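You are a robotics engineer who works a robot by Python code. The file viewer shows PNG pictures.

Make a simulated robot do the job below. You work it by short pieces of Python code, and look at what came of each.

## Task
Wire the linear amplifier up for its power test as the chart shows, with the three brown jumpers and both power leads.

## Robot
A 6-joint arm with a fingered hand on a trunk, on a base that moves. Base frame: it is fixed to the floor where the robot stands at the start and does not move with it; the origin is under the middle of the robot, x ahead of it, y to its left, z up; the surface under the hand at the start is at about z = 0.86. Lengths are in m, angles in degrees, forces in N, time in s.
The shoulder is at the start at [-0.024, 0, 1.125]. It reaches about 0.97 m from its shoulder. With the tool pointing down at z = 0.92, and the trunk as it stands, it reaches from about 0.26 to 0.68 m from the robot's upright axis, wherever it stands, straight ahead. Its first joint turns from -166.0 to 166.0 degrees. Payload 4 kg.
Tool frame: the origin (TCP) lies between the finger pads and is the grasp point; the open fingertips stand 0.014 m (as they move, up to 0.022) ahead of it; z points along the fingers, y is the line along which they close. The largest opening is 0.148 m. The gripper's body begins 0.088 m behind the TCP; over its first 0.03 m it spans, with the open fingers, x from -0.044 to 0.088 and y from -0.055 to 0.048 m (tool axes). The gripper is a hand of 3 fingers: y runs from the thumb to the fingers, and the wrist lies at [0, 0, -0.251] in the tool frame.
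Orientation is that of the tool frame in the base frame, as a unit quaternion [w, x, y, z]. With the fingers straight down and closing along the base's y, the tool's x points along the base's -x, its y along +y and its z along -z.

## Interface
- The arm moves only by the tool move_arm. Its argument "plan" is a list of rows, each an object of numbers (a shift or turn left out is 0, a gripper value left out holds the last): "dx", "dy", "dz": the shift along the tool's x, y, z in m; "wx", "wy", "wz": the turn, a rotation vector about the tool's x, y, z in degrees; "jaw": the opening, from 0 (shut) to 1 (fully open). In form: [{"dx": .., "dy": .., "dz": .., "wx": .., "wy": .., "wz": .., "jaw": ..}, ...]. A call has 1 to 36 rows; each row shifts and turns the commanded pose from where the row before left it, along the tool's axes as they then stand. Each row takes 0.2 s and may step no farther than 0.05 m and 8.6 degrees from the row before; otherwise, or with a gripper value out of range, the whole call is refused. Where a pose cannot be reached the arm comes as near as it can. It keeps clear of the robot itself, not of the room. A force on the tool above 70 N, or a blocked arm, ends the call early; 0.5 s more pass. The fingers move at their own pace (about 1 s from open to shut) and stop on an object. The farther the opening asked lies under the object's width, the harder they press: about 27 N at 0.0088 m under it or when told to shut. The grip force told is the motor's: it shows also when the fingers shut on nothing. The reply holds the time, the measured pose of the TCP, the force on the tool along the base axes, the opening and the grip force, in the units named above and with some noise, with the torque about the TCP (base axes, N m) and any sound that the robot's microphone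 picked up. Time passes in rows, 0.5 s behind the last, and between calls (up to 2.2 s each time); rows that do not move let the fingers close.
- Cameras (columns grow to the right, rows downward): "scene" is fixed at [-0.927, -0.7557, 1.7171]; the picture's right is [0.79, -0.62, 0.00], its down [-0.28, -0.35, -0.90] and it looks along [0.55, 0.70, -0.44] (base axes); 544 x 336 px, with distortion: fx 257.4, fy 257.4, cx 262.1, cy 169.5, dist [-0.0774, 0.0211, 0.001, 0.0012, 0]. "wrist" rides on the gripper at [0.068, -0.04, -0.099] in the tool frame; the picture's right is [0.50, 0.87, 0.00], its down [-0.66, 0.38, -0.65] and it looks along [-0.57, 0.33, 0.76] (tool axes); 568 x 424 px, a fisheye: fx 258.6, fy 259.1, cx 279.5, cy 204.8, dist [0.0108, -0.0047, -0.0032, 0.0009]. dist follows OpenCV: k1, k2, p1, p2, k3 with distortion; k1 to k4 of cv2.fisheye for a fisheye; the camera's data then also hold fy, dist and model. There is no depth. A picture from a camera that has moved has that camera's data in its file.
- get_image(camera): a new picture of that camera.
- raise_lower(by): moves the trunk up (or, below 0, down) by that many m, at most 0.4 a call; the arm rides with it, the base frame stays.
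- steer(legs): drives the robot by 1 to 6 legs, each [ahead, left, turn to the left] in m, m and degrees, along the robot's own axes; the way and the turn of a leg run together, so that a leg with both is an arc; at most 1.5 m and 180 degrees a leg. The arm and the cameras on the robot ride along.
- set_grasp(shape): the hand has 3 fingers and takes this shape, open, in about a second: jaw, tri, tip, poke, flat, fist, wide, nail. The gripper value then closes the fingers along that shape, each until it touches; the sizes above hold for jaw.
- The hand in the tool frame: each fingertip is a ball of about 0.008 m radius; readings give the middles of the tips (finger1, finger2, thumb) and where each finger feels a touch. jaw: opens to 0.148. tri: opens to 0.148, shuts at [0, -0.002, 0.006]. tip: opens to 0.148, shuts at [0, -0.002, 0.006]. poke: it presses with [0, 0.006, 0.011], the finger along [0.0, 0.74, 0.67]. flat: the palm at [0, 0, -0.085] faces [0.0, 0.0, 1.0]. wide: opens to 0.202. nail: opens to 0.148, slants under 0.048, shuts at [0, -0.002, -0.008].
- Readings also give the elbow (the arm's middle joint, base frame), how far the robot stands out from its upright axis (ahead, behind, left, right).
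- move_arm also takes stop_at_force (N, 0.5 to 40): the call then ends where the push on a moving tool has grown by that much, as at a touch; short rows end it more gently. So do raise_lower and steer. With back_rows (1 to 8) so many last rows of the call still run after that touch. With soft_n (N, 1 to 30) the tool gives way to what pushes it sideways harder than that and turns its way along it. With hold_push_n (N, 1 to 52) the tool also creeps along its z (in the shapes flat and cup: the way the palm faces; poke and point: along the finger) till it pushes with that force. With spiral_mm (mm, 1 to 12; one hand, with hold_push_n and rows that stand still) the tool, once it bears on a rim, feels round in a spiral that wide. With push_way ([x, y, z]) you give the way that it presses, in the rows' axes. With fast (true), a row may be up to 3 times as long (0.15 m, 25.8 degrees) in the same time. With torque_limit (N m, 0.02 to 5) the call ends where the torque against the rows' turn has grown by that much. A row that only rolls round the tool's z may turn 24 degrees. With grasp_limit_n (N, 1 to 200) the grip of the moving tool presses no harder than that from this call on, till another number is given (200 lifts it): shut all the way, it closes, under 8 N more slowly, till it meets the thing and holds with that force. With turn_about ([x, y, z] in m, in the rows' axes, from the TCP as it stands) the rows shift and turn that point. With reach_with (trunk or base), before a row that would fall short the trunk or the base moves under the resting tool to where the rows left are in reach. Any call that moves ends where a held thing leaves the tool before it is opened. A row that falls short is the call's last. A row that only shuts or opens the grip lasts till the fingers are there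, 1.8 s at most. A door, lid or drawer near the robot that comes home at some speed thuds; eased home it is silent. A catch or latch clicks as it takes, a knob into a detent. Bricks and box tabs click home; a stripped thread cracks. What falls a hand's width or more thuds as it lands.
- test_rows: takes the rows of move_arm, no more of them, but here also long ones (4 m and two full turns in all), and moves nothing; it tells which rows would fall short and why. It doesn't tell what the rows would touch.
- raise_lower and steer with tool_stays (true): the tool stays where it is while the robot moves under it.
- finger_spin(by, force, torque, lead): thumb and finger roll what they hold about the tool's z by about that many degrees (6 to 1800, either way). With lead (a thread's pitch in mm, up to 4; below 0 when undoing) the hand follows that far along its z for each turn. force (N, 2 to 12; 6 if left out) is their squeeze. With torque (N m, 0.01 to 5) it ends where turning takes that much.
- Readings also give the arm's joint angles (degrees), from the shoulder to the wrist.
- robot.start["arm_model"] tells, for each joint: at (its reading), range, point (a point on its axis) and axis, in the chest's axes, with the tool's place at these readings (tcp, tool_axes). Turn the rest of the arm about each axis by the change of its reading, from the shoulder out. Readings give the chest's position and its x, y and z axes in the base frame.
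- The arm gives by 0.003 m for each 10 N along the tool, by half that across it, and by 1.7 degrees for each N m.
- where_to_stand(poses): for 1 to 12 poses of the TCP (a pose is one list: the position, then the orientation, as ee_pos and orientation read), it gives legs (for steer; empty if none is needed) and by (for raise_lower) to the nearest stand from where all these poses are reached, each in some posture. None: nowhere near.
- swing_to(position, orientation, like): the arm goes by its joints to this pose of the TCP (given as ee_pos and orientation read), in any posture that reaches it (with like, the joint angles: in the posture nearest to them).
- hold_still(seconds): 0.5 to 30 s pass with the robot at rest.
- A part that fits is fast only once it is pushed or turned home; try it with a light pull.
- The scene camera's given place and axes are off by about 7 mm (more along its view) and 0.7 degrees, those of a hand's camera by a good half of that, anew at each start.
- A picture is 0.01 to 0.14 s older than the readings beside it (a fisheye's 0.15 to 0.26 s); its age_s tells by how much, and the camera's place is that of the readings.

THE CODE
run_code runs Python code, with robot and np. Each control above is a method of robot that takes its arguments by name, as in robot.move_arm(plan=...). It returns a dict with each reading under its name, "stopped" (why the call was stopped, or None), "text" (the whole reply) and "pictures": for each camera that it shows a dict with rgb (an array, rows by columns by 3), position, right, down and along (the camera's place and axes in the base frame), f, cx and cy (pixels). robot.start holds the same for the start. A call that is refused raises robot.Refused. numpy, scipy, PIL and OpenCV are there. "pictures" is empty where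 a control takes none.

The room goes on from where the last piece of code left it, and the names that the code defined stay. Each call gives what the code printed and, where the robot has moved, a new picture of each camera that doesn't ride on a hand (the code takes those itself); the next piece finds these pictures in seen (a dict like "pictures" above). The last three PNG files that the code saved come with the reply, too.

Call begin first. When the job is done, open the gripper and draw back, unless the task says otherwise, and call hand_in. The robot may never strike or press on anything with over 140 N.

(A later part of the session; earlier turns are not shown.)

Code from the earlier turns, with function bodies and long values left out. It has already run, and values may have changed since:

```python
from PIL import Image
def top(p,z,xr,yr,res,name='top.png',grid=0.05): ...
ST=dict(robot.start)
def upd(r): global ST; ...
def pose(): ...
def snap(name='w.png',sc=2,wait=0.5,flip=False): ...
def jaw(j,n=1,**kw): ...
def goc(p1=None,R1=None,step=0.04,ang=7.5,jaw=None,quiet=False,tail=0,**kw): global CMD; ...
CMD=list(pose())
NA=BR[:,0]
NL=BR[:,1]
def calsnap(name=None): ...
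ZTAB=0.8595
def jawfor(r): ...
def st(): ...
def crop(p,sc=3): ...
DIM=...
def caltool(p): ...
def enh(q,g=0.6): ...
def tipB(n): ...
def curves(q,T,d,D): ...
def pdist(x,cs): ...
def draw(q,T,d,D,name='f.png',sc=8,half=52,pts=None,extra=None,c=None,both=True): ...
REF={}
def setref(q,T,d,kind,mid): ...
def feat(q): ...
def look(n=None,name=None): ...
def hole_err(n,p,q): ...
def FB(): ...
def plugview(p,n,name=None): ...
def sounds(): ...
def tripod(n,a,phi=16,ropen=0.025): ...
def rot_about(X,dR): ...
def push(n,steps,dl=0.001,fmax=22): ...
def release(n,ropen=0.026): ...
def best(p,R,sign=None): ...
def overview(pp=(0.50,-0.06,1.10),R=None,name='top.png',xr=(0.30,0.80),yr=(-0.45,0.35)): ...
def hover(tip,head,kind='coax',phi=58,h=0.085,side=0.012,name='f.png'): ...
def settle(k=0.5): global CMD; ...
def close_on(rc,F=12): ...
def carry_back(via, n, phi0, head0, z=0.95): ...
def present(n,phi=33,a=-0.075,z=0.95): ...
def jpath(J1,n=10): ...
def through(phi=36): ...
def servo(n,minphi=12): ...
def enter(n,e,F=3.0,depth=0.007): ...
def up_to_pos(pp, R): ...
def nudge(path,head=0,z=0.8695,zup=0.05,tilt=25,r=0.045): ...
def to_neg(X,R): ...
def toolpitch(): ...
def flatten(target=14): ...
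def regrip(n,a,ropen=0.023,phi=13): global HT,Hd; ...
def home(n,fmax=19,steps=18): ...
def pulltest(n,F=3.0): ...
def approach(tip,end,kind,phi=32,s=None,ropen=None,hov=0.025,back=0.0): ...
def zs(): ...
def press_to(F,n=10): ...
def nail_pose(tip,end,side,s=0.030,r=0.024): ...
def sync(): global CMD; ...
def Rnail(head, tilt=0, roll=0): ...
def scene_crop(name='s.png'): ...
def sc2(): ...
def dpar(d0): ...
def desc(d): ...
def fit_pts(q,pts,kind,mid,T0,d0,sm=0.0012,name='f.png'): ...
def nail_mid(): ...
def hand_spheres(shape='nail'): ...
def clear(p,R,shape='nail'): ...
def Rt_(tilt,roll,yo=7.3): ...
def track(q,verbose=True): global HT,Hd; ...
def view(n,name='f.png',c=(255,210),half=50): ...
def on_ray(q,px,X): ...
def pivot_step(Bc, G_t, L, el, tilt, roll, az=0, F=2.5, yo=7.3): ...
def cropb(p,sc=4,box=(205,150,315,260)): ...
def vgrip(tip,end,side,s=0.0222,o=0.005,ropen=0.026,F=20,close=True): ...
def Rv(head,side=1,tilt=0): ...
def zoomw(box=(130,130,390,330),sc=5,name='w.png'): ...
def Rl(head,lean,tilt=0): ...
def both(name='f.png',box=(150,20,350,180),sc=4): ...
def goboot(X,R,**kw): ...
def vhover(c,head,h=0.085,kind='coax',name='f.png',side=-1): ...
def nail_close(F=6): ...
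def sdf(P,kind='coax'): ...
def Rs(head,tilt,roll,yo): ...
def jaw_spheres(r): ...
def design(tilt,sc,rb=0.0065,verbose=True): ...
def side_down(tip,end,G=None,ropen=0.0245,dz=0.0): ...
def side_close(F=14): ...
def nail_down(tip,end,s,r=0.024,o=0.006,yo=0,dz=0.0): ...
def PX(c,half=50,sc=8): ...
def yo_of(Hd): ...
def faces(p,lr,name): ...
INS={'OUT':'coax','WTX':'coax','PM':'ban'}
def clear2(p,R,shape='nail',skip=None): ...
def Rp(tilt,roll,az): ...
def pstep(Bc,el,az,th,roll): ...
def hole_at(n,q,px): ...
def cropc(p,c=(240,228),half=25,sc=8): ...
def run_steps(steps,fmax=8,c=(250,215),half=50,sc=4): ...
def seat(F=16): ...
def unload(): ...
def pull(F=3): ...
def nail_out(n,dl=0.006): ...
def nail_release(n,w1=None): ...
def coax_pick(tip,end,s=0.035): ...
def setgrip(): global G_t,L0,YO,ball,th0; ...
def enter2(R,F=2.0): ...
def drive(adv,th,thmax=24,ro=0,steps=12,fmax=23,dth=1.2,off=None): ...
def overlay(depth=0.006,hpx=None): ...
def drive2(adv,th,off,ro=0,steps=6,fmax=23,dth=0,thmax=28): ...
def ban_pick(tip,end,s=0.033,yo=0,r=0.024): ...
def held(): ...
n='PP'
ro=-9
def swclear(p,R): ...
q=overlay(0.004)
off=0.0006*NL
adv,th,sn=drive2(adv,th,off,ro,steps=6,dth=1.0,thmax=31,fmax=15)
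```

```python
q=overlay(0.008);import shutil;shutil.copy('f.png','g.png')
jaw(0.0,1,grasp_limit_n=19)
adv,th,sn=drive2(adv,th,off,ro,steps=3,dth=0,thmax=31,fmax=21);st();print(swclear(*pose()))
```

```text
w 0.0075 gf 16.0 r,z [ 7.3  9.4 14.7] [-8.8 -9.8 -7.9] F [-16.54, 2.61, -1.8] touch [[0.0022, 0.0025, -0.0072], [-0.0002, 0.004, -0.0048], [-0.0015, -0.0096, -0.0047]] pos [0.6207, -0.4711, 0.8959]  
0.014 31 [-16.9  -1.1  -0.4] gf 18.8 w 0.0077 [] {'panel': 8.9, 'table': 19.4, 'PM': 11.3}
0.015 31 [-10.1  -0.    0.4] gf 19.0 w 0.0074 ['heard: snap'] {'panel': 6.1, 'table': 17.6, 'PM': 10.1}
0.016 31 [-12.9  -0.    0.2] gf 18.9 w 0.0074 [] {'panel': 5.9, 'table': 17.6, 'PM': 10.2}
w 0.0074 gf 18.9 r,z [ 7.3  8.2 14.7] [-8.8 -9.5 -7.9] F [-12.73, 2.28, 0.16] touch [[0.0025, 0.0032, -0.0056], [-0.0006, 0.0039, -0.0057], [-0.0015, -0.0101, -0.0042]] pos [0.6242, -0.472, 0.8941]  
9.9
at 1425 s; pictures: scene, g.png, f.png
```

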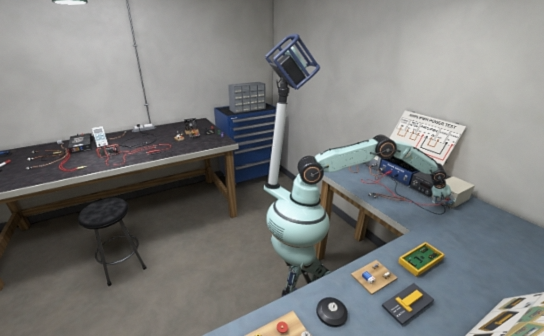

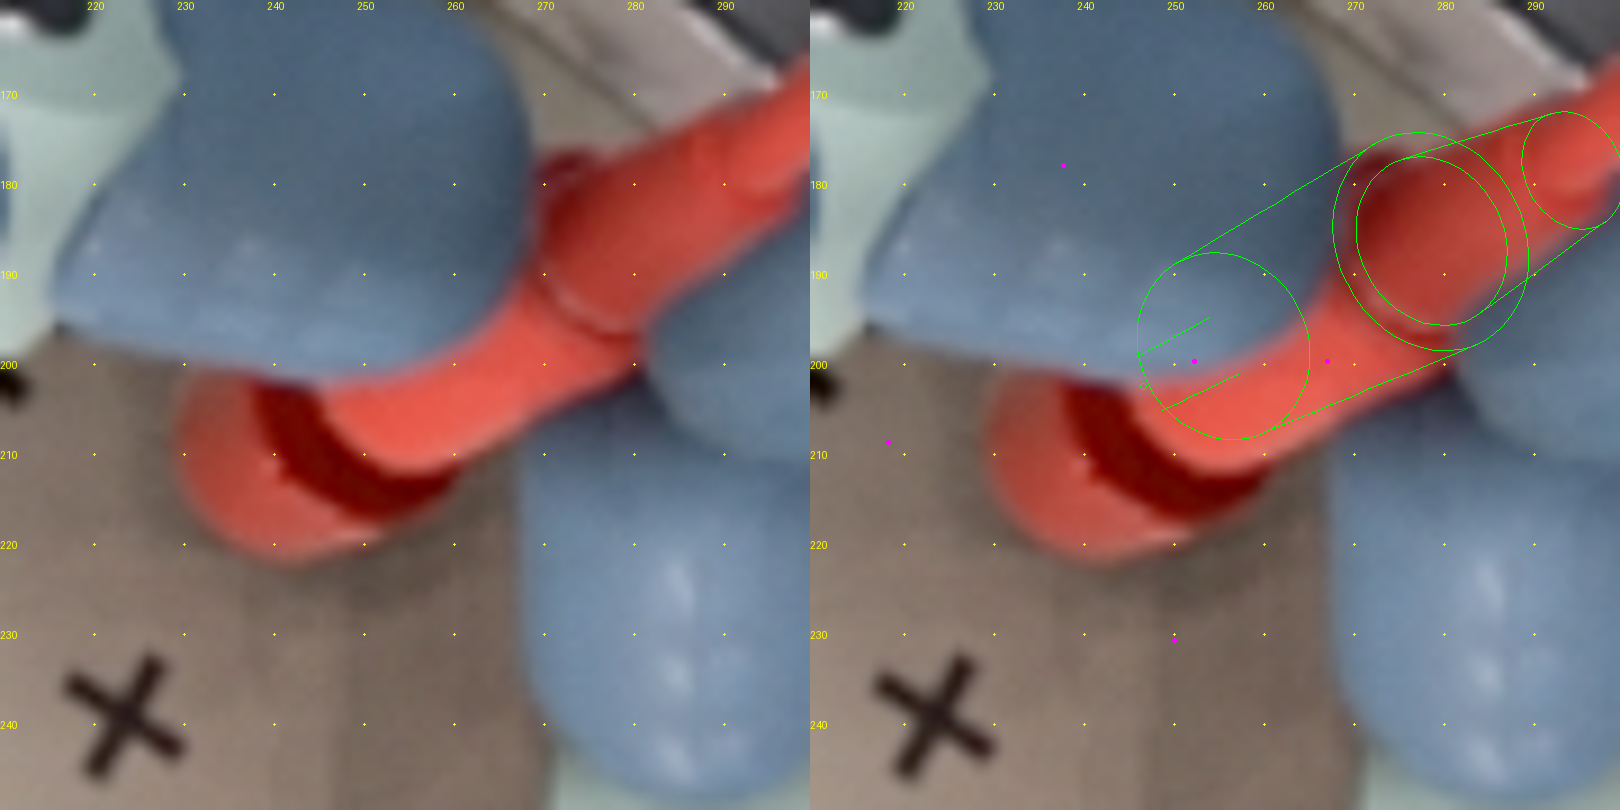

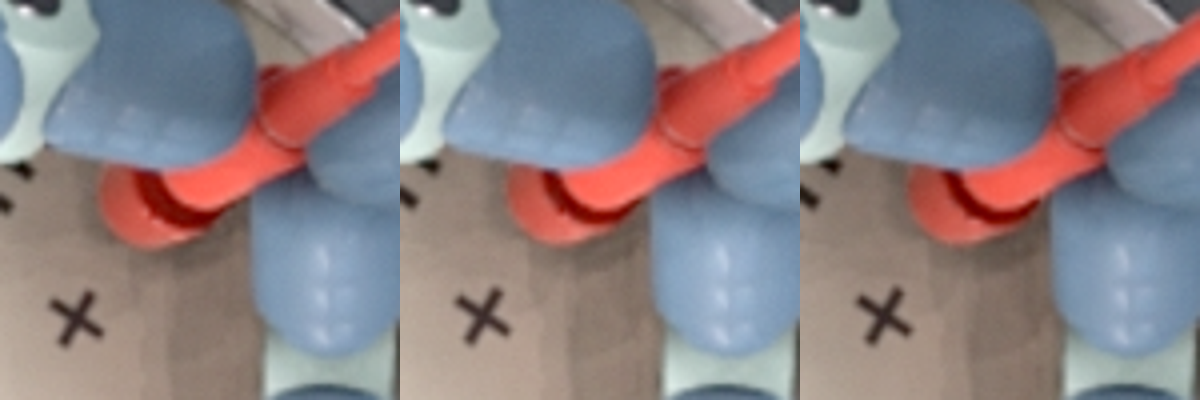

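```python
unload();pull(2.5);INS[n]='ban'
unload()
jaw(0.0135/0.148,3);print('loose',FB(),clear2(*pose(),skip=n),swclear(*pose()),ST.get('touch'))
goc(CMD[0]-0.013*NA,quiet=True,step=0.003,stop_at_force=4);print(FB(),swclear(*pose()))
p=nail_out(n,0.0)
```

```text
unloaded [ 0.2 -0.6 -0.1]
pull [ 2.7 -1.1  1.6] moved 1.0 []
unloaded [-0.7 -0.2  0.8]
loose [ 1.  -0.6  1.5] {'panel': 1.8, 'table': 13.1, 'PM': 9.6} 12.4 [None, None, [-0.0001, -0.0087, -0.0067]]
[ 1.1  1.1 -0.3] 17.7
{'panel': 9.6, 'table': 8.9, 'PM': 7.7} None
[-0.3  0.4  0. ] None
[-0.1 -0.2 -0.2] None
at 1441 s; pictures: scene, w.png, f.png
```

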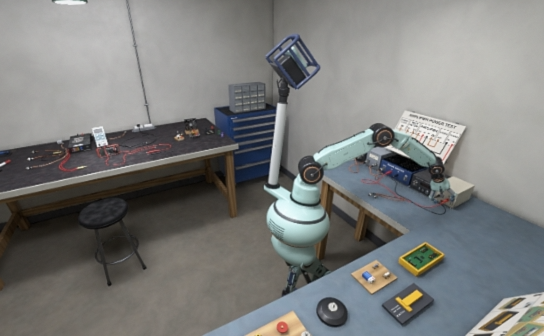

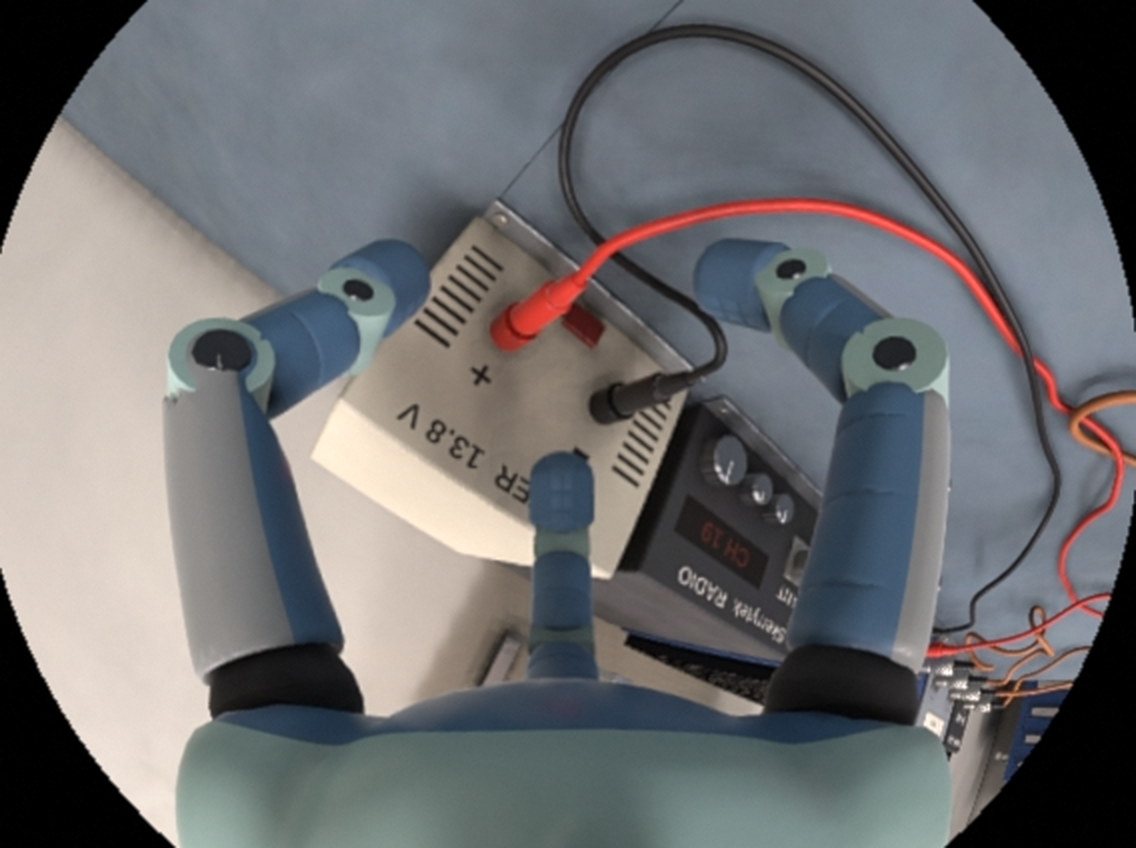

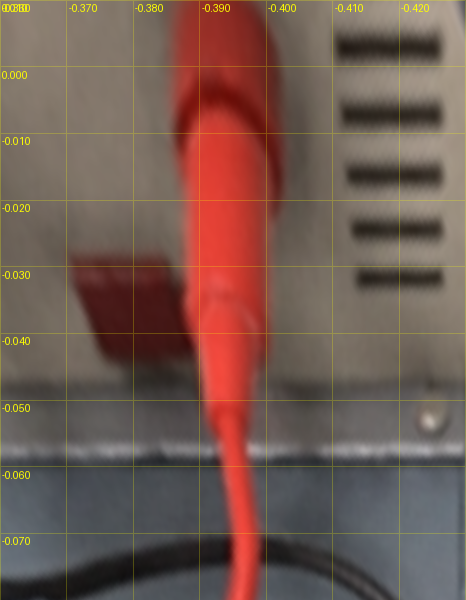

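```python
goc(CMD[0]-0.05*NA+[0,0,0.04],quiet=True,step=0.015)
goc(np.array([0.50,-0.30,1.02]),Rnail(-50,10),quiet=True,jaw=0.9)
goc(np.array([0.47,-0.19,1.02]),Rnail(-120),quiet=True)
p=calsnap('w.png')
top(p,ZTAB+0.004,(0.28,0.74),(-0.42,0.08),0.0005,'f.png',0.05);print(ST['joint angles'])
```

```text
[22.2, 23.0, 0.0, 93.5, 3.5, 56.4, 5.9]
at 1448 s; pictures: scene, w.png, f.png
```

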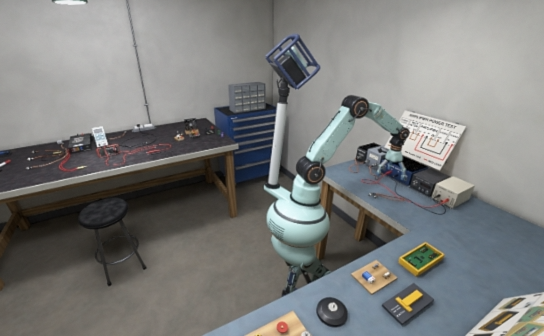

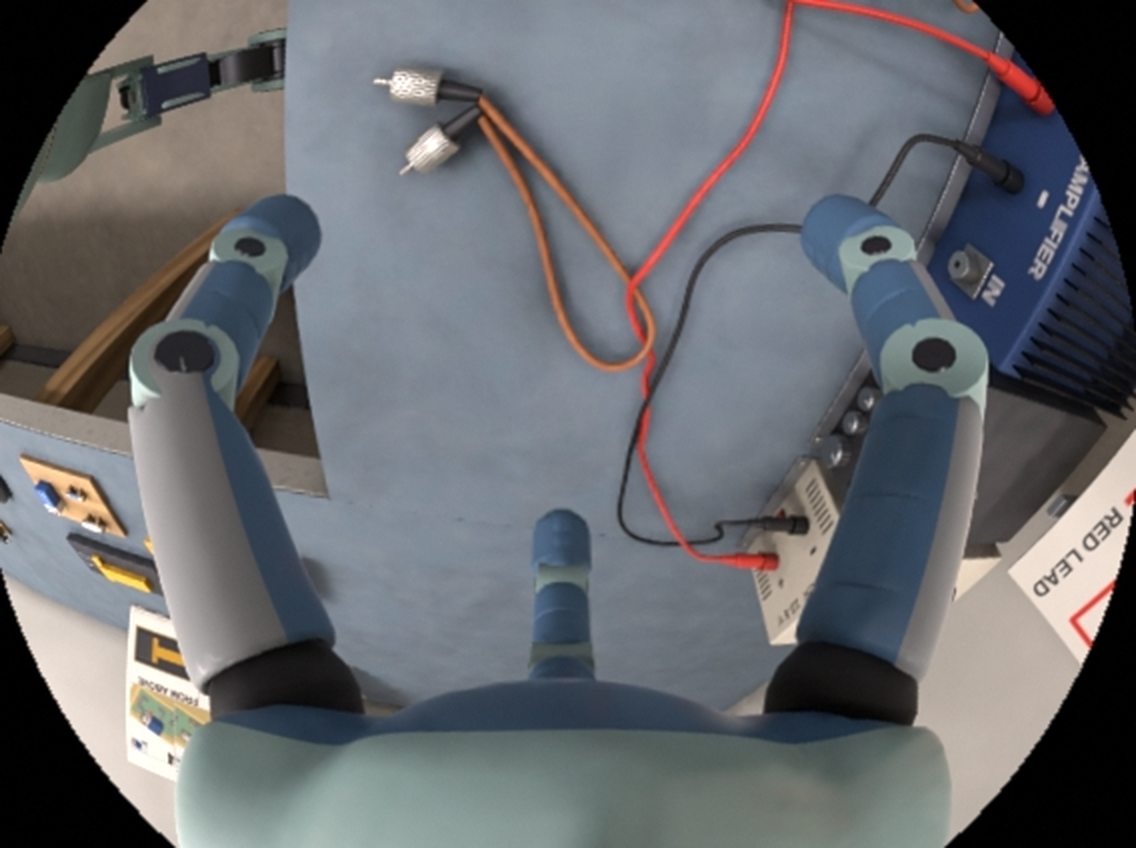

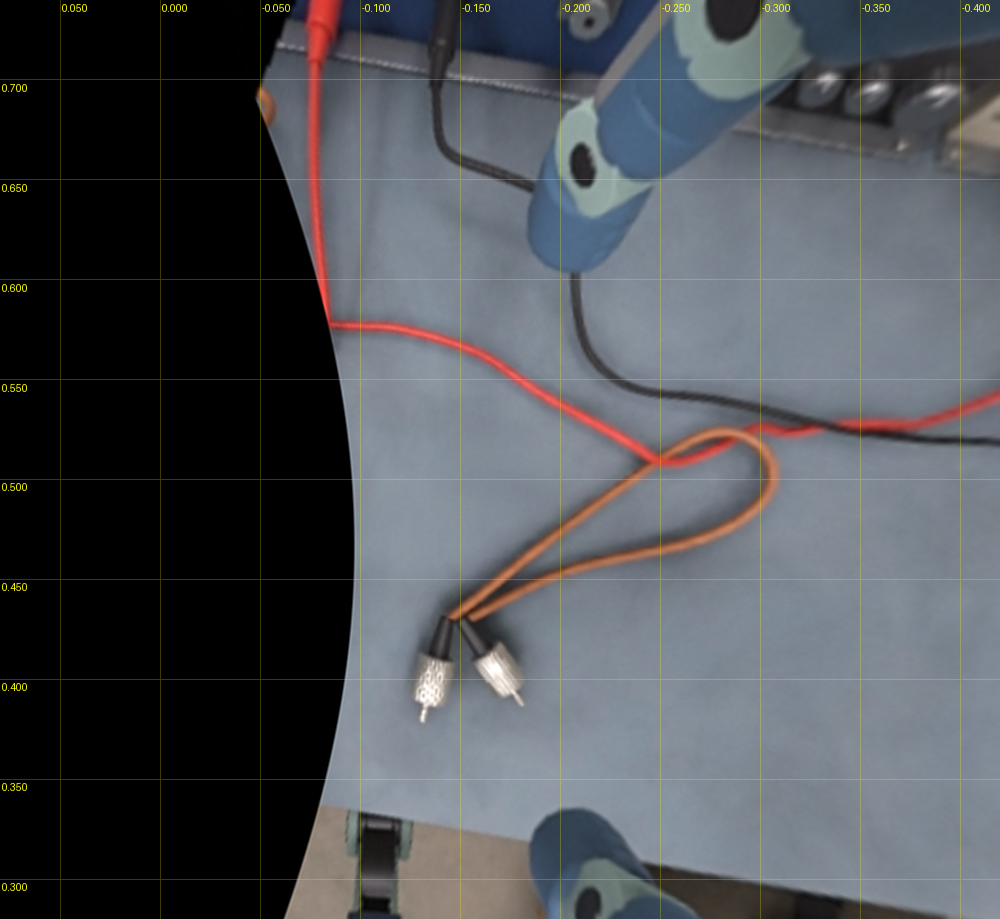

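```python
goc(np.array([0.43,-0.16,0.98]),Rnail(-140),quiet=True)
upd(robot.set_grasp(shape='jaw'));sync()
p=vhover((0.41,-0.16),-146,kind='coax');print(ST['joint angles'])
```

```text
[21.0, 21.1, 0.0, 111.7, 5.0, 40.1, 31.1]
at 1451 s; pictures: scene, w.png, f.png
```

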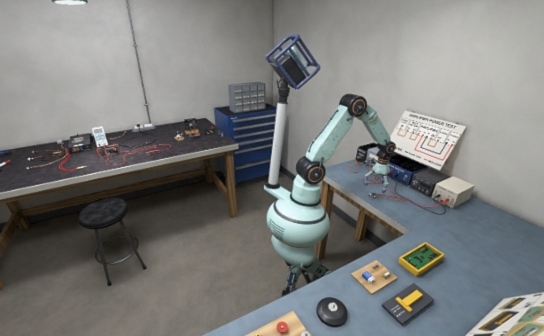

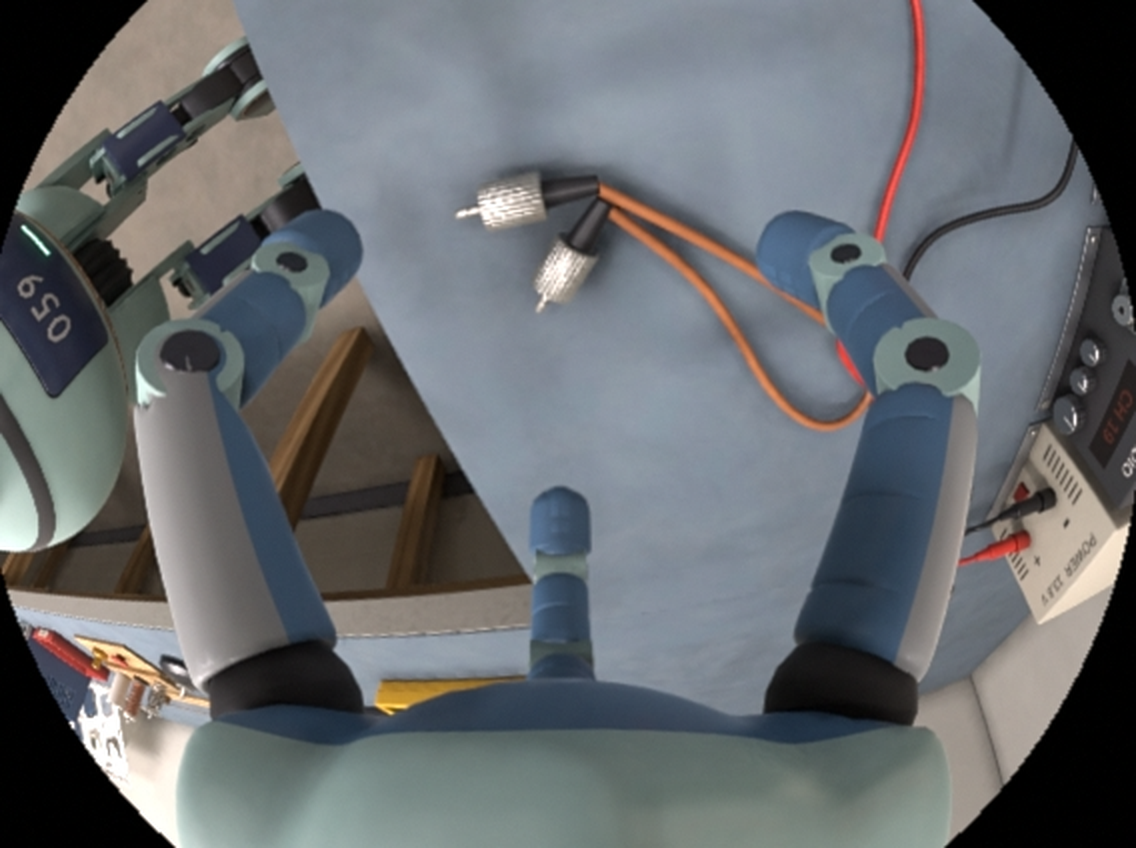

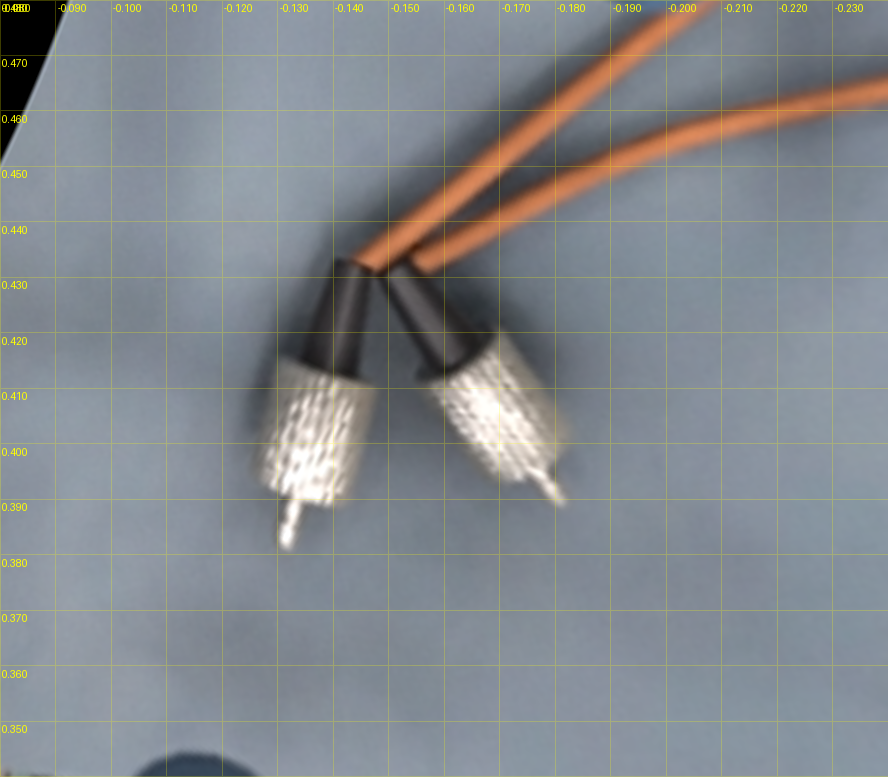

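```python
X,R,head=vgrip((0.389,-0.1815),(0.432,-0.152),-1,s=0.0213,o=0.0035,ropen=0.0225)
a=crop(snap(None))
goc(CMD[0]+[0,0,-0.0007],quiet=True)
jaw(0,4,grasp_limit_n=11);st();b=crop(snap(None))
goc(CMD[0]+[0,0,0.012],quiet=True,step=0.004,tail=1);st();c=crop(snap(None))
Image.fromarray(np.hstack([a,b,c])).save('f.png')
```

```text
-145.54806541814213 (array([ 22.,  30.,   0., 112.,   5.,  31.,  29.]), 35.0)
t 1459.8 pos [0.4087, -0.1725, 0.8754] F [-0.2, 0.4, 0.8] w 0.0293 gf 0.1 J [22.0, 29.9, 0.0, 111.9, 5.6, 31.5, 28.8] stopped in row 23: the force on the tool changed by as much as was ask
   err mm [0. 0. 0.] deg [0. 0. 0.]
off mm [ 0.2 -0.2  1.9] tips z [0.869  0.8696 0.8703]
w 0.0293 gf 0.1 r,z [21.1 21.8 22.4] [6.4 5.8 5.2] F [-0.2, 0.4, 0.8] touch None pos [0.4087, -0.1725, 0.8754] stopped in row 23: the force on the tool changed by as much as was asked; the commanded pose now lies on the row's line, as far along as the tool got 
w 0.021 gf 11.5 r,z [13.  12.4 18.2] [2.8 3.1 5.2] F [-0.07, 1.2, 3.53] touch [[0.0083, 0.0034, 0.0042], [-0.0057, 0.0039, 0.004], [0.0009, -0.0144, 0.007]] pos [0.4087, -0.1736, 0.8744]  
w 0.0188 gf 7.6 r,z [13.  12.4 17.5] [2.8 3.1 5.5] F [0.5, -0.7, 0.0] touch [[0.009, 0.0036, 0.0055], [-0.007, 0.0039, 0.0038], [0.0022, -0.0135, 0.0048]] pos [0.4089, -0.173, 0.8857]
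at 1464 s; pictures: scene, f.png
```

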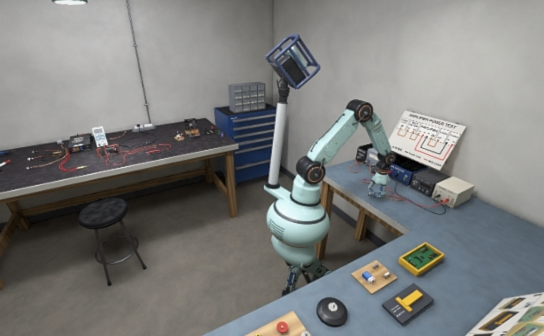

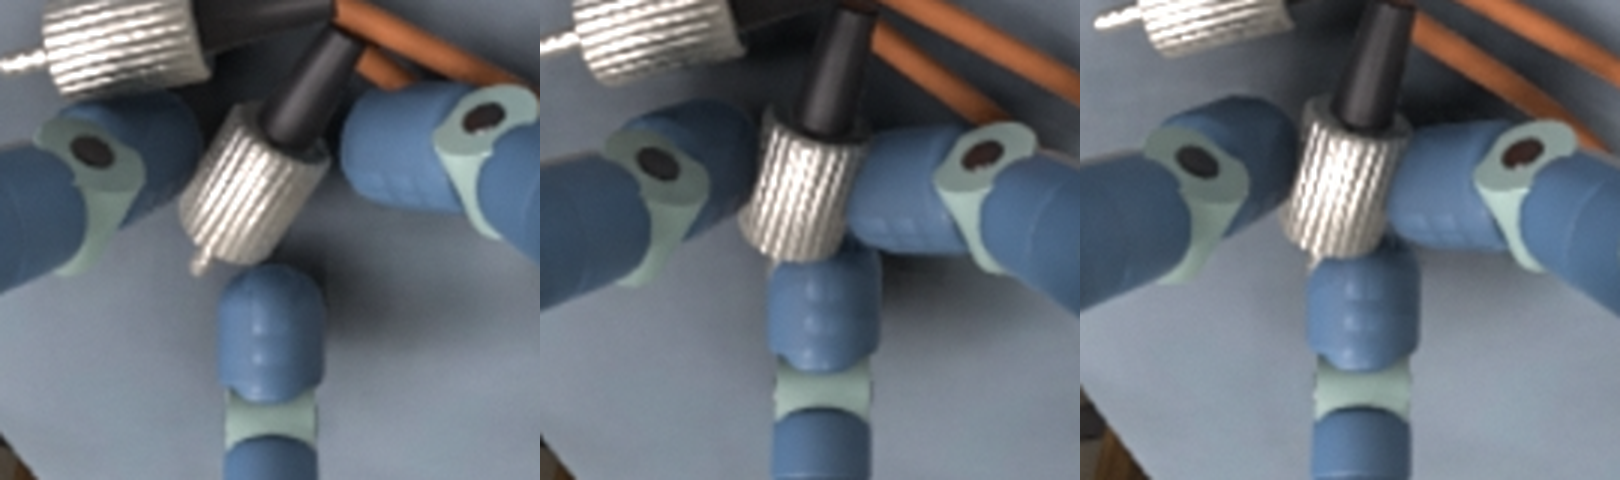

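```python
goc(np.array([0.405,-0.22,0.884]),Rnail(-138),quiet=True,step=0.008,ang=3);st()
goc(np.array([0.41,-0.31,0.884]),Rnail(-122),quiet=True,step=0.008,ang=3,tail=1);st()
p=calsnap('w.png')
```

```text
w 0.0188 gf 8.0 r,z [13.  12.4 17.5] [2.8 3.1 5.5] F [0.0, 0.2, 0.0] touch [[0.0089, 0.0032, 0.0053], [-0.0068, 0.004, 0.0037], [0.0024, -0.013, 0.0053]] pos [0.4049, -0.2192, 0.8848]  
w 0.0188 gf 7.7 r,z [13.  12.4 17.5] [2.8 3.1 5.5] F [-0.1, 0.7, 0.6] touch [[0.0095, 0.0027, 0.0051], [-0.0068, 0.0036, 0.0038], [0.0024, -0.0128, 0.0049]] pos [0.4101, -0.3099, 0.8843]
at 1469 s; pictures: scene, w.png
```

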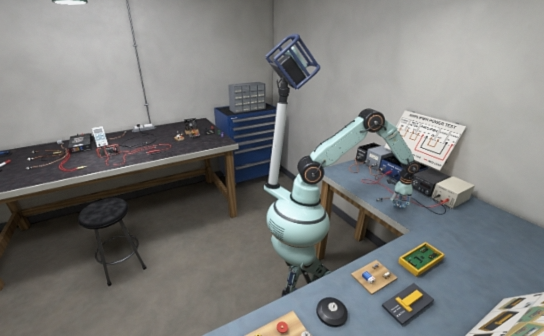

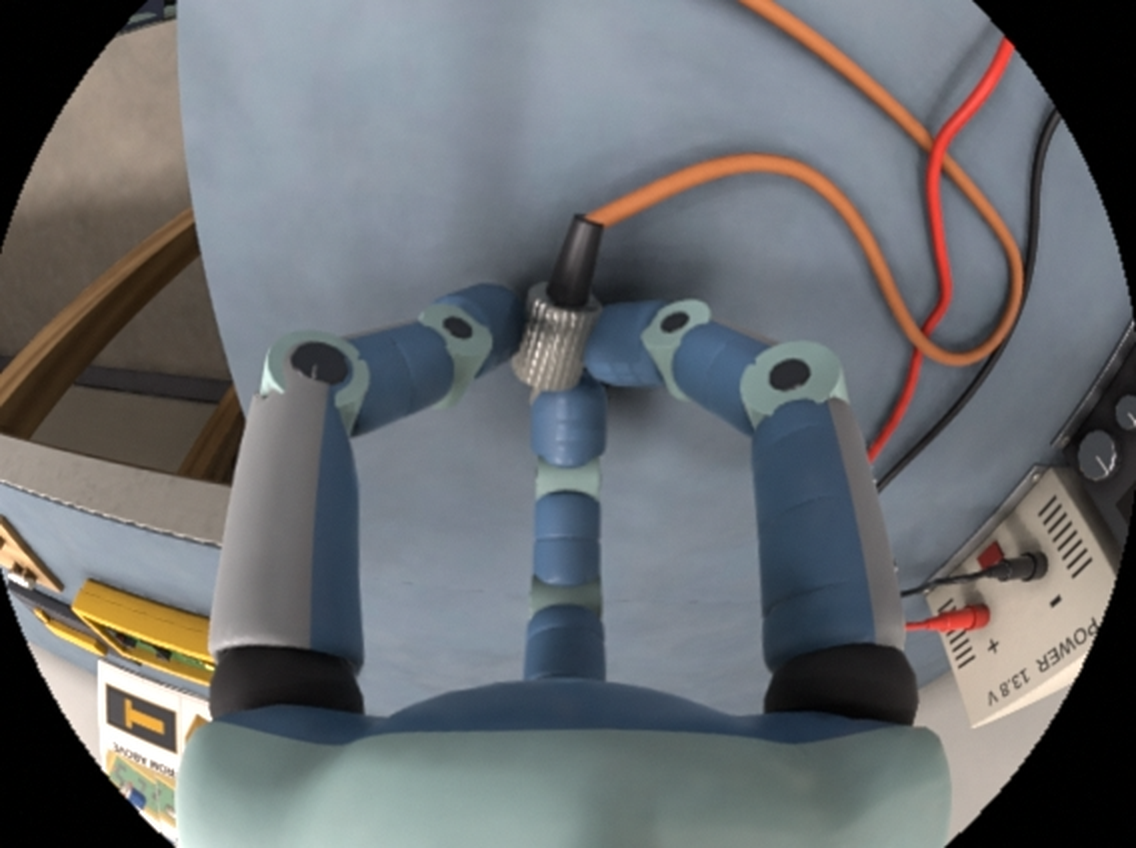

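```python
goc(np.array([0.412,-0.39,0.882]),Rnail(-130),quiet=True,step=0.008,ang=3,tail=1);st()
p=calsnap('w.png')
```

```text
w 0.0187 gf 9.5 r,z [13.  11.  17.5] [2.8 4.  5.5] F [-0.7, 0.1, -0.1] touch [[0.0081, 0.0029, 0.0039], [-0.007, 0.0036, 0.0038], [0.0017, -0.0133, 0.0051]] pos [0.4106, -0.3906, 0.8803]
at 1472 s; pictures: scene, w.png
```

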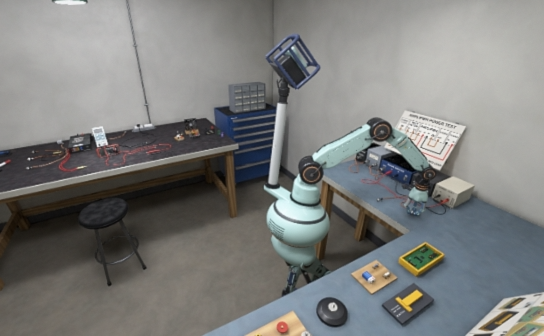

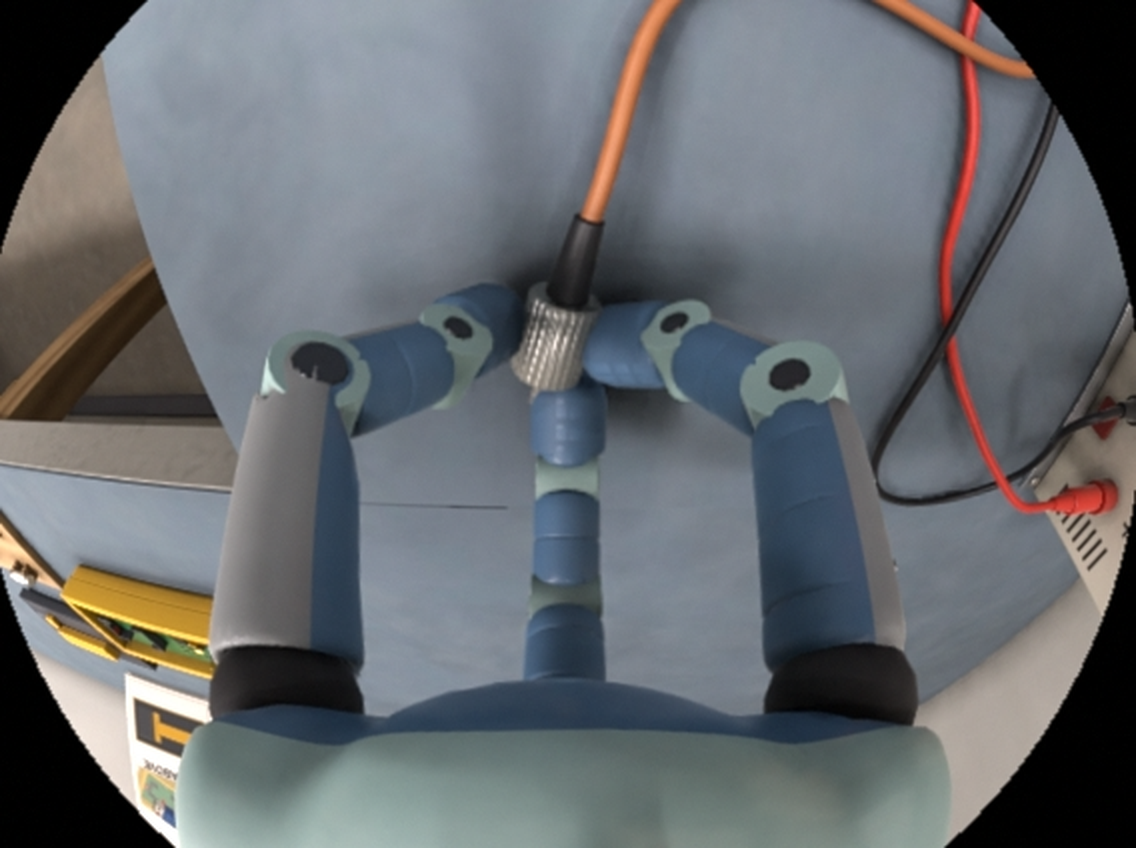

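```python
goc(CMD[0]+[0,0,-0.011],step=0.001,stop_at_force=1.5,quiet=True);st()
jaw(jawfor(0.02),2);jaw(jawfor(0.027),2)
goc(CMD[0]+[0,0,0.03],quiet=True,step=0.005)
goc(CMD[0]+[0,0,0.04],quiet=True,step=0.02)
upd(robot.set_grasp(shape='nail'));sync()
p=vhover((0.41,-0.38),-100,kind='coax');print(ST['joint angles'])
```

```text
t 1475.0 pos [0.4107, -0.391, 0.8751] F [-0.8, -0.6, -0.5] w 0.0198 gf 9.5 J [42.1, 44.2, 0.0, 84.1, 7.3, 46.5, -7.1] stopped in row 11: the force on the tool changed by as much as was ask
   err mm [0. 0. 0.] deg [0. 0. 0.]
w 0.0198 gf 9.5 r,z [13.  11.  17.5] [2.8 4.  5.5] F [-0.8, -0.6, -0.5] touch [[0.0081, 0.0043, 0.0043], [-0.0069, 0.0036, 0.0037], [0.0015, -0.0137, 0.0053]] pos [0.4107, -0.391, 0.8751] stopped in row 11: the force on the tool changed by as much as was asked; the commanded pose now lies on the row's line, as far along as the tool got 
[42.0, 36.7, 0.0, 85.4, 6.2, 52.1, -35.4]
at 1483 s; pictures: scene, w.png, f.png
```

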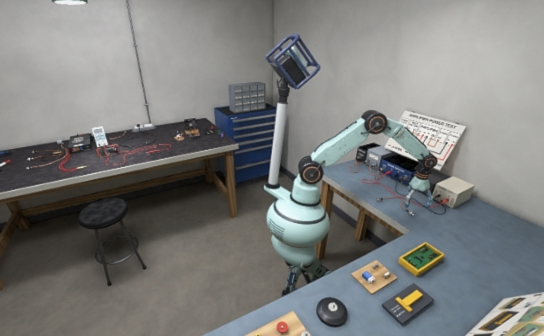

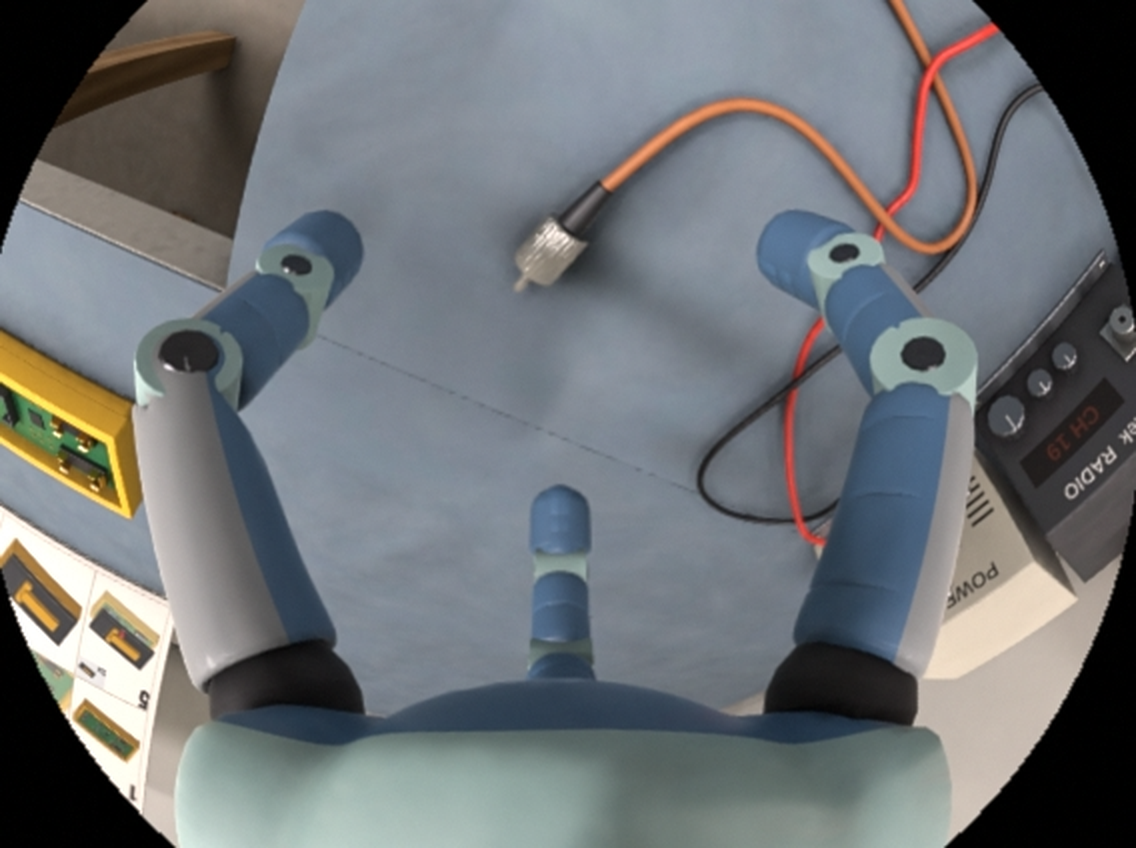

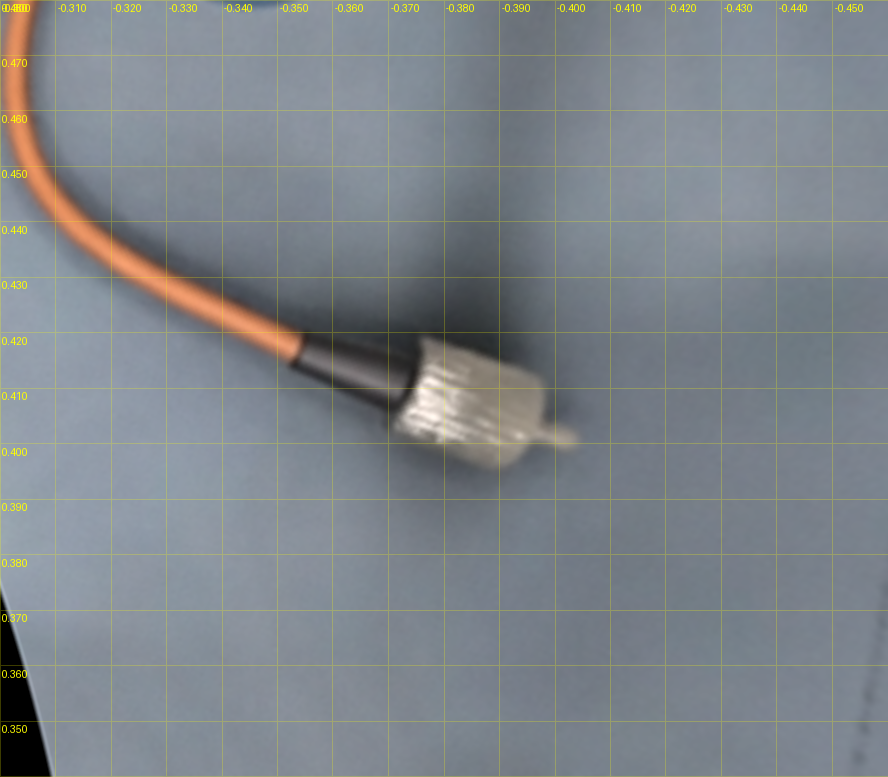

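```python
head=coax_pick((0.4003,-0.4040),(0.417,-0.3537),s=0.035)
```

```text
t 1492.0 pos [0.4136, -0.3731, 0.8606] F [-0.9, -0.6, 0.8] w 0.0355 gf 0.1 J [40.4, 44.3, 0.0, 86.7, 6.9, 43.3, -36.9] stopped in row 27: the force on the tool changed by as much as was ask
   err mm [0. 0. 0.] deg [0. 0. 0.]
head -108.4 off mm [-2.5 -0.7  1.1] tips z [0.8676 0.8685 0.8681]
w 0.0355 gf 0.1 r,z [26.5 25.3 25.3] [-7.1 -7.8 -7.5] F [-0.9, -0.6, 0.8] touch [None, None, [0.0001, -0.0255, -0.0004]] pos [0.4136, -0.3731, 0.8606] stopped in row 27: the force on the tool changed by as much as was asked; the commanded pose now lies on the row's line, as far along as the tool got 
w 0.0186 gf 7.1 r,z [ 9.  14.2 19.4] [-11.2 -10.2  -7.8] F [-0.04, -0.14, 0.11] touch [[0.0069, 0.0001, -0.0101], [-0.0106, 0.0022, -0.0098], [-0.0017, -0.0148, -0.0094]] pos [0.414, -0.3728, 0.8606]  
w 0.0167 gf 7.5 r,z [ 9.4 13.6 19.4] [ -9.2 -10.3  -7.8] F [0.0, -0.4, -0.2] touch [[0.0085, 0.0014, -0.0082], [-0.0104, 0.0022, -0.0091], [-0.0012, -0.015, -0.0089]] pos [0.415, -0.3723, 0.8763]
at 1497 s; pictures: scene, f.png
```

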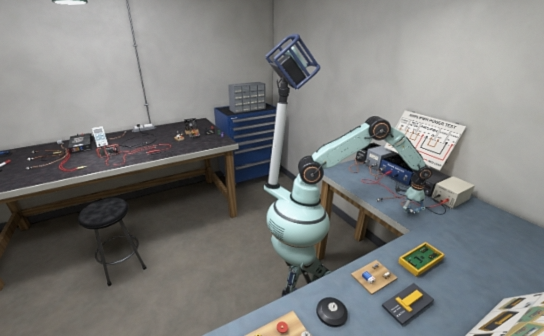

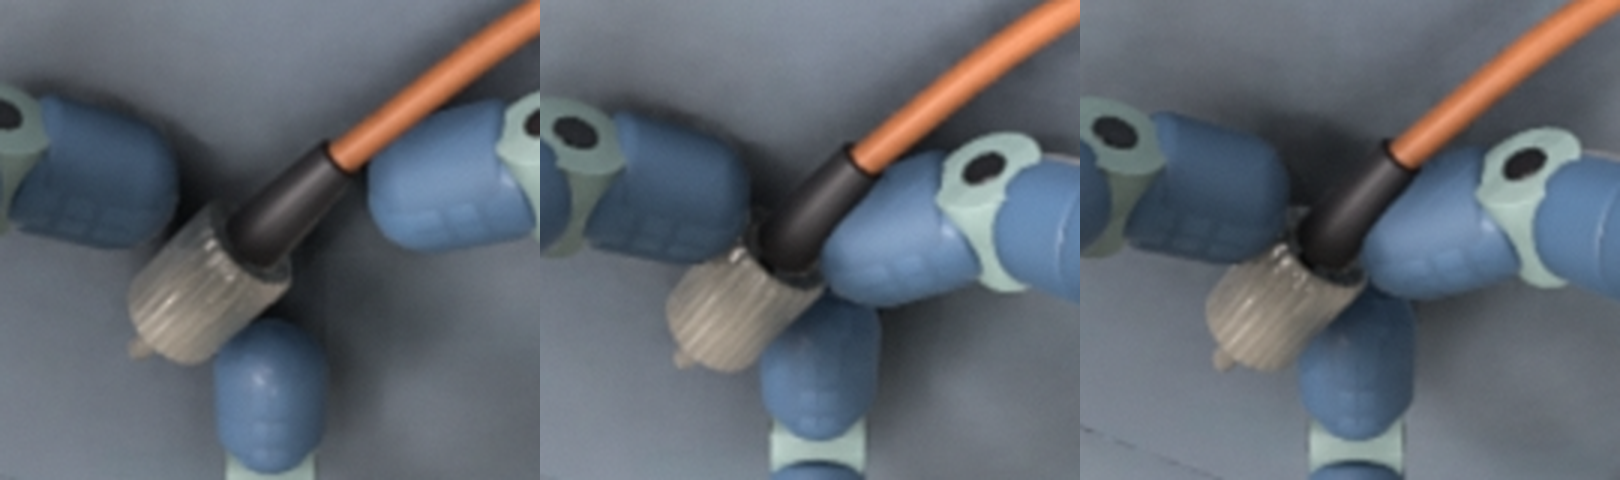

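```python
upd(robot.hold_still(seconds=1.0));st()
REF['kind']='coax'
HT=np.array([-0.041,-0.0103,-0.008]);Hd=np.array([-0.995,-0.095,0.02]);Hd/=np.linalg.norm(Hd);mid=nail_mid();print(mid)
p=snap(None);q=caltool(p);setgrip()
draw(enh(q),HT,Hd,DIM['coax'],'f.png',half=50,sc=8,c=(255,200))
```

```text
w 0.0174 gf 6.6 r,z [ 9.4 13.6 19.9] [ -9.2 -10.3  -8.2] F [0.09, 0.08, -0.19] touch [[0.0079, 0.0004, -0.0096], [-0.0122, 0.0012, -0.0101], [-0.0011, -0.0143, -0.0085]] pos [0.4147, -0.3722, 0.876]  
[-0.0016 -0.0067 -0.0092]
at 1498 s; pictures: scene, f.png
```

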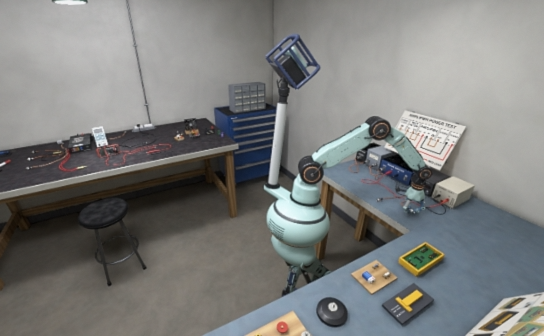

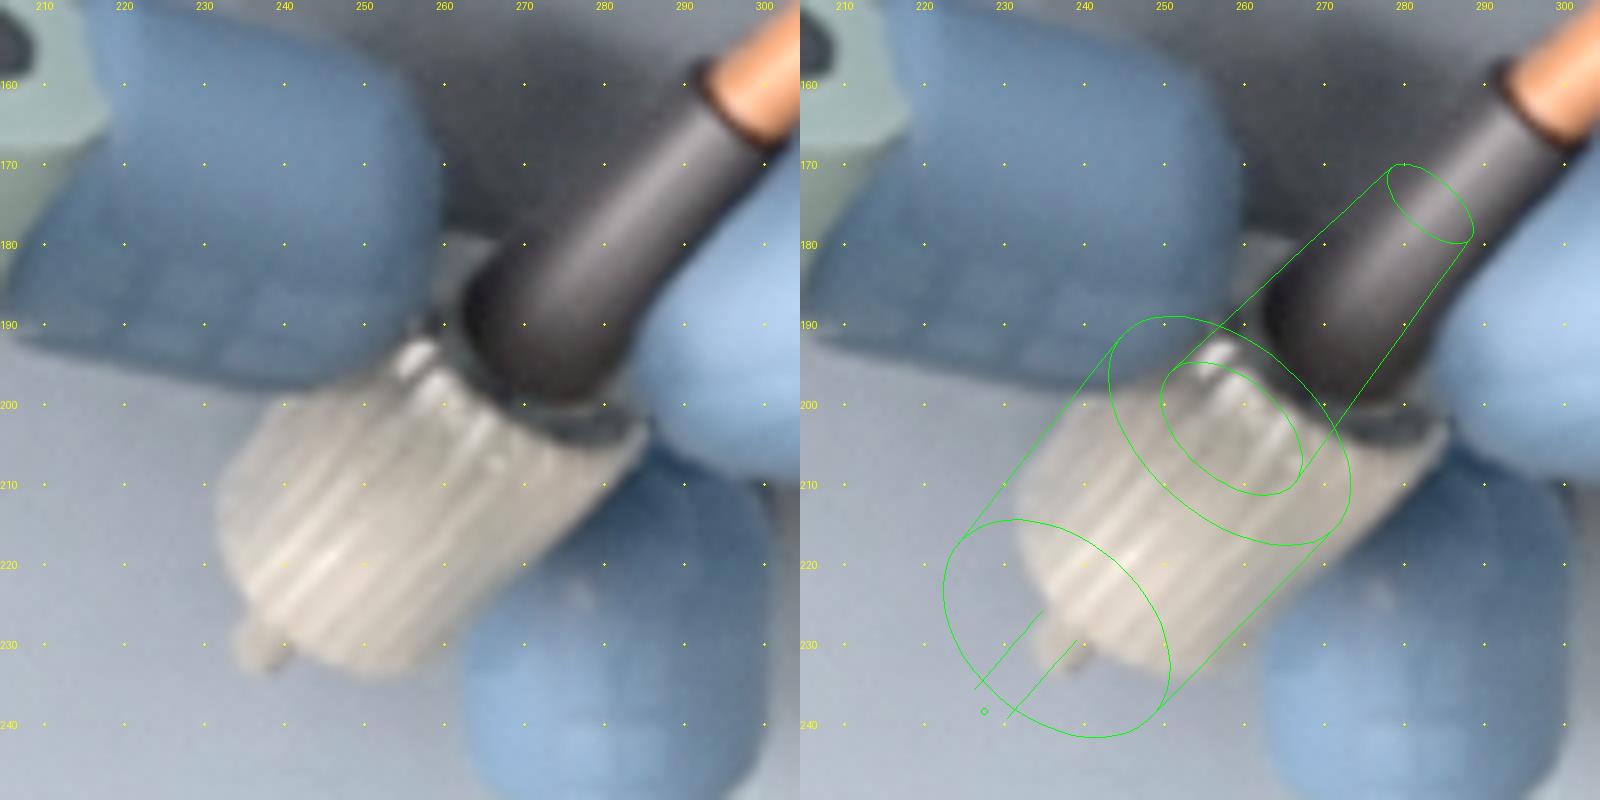

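```python
goc(CMD[0]+[0,0,-0.018],step=0.001,stop_at_force=1.5,quiet=True);st()
jaw(jawfor(0.021),2);jaw(jawfor(0.027),2)
goc(CMD[0]+[0,0,0.03],quiet=True,step=0.005)
p=vhover((0.41,-0.38),-100,kind='coax');print(ST['joint angles'])
```

```text
t 1502.8 pos [0.414, -0.372, 0.8577] F [0.8, 0.0, 1.5] w 0.0176 gf 7.1 J [40.3, 44.3, 0.0, 86.8, 7.0, 43.2, -36.8] stopped in row 19: the force on the tool changed by as much as was ask
   err mm [0. 0. 0.] deg [0. 0. 0.]
w 0.0176 gf 7.1 r,z [ 9.7 15.5 19.9] [ -9.9 -10.1  -8.2] F [0.8, 0.0, 1.5] touch [[0.0078, -0.0002, -0.0105], [-0.012, 0.0021, -0.0099], [-0.001, -0.0136, -0.0091]] pos [0.414, -0.372, 0.8577] stopped in row 19: the force on the tool changed by as much as was asked; the commanded pose now lies on the row's line, as far along as the tool got 
[42.0, 36.7, 0.0, 84.7, 6.2, 53.3, -35.3]
at 1509 s; pictures: scene, w.png, f.png
```

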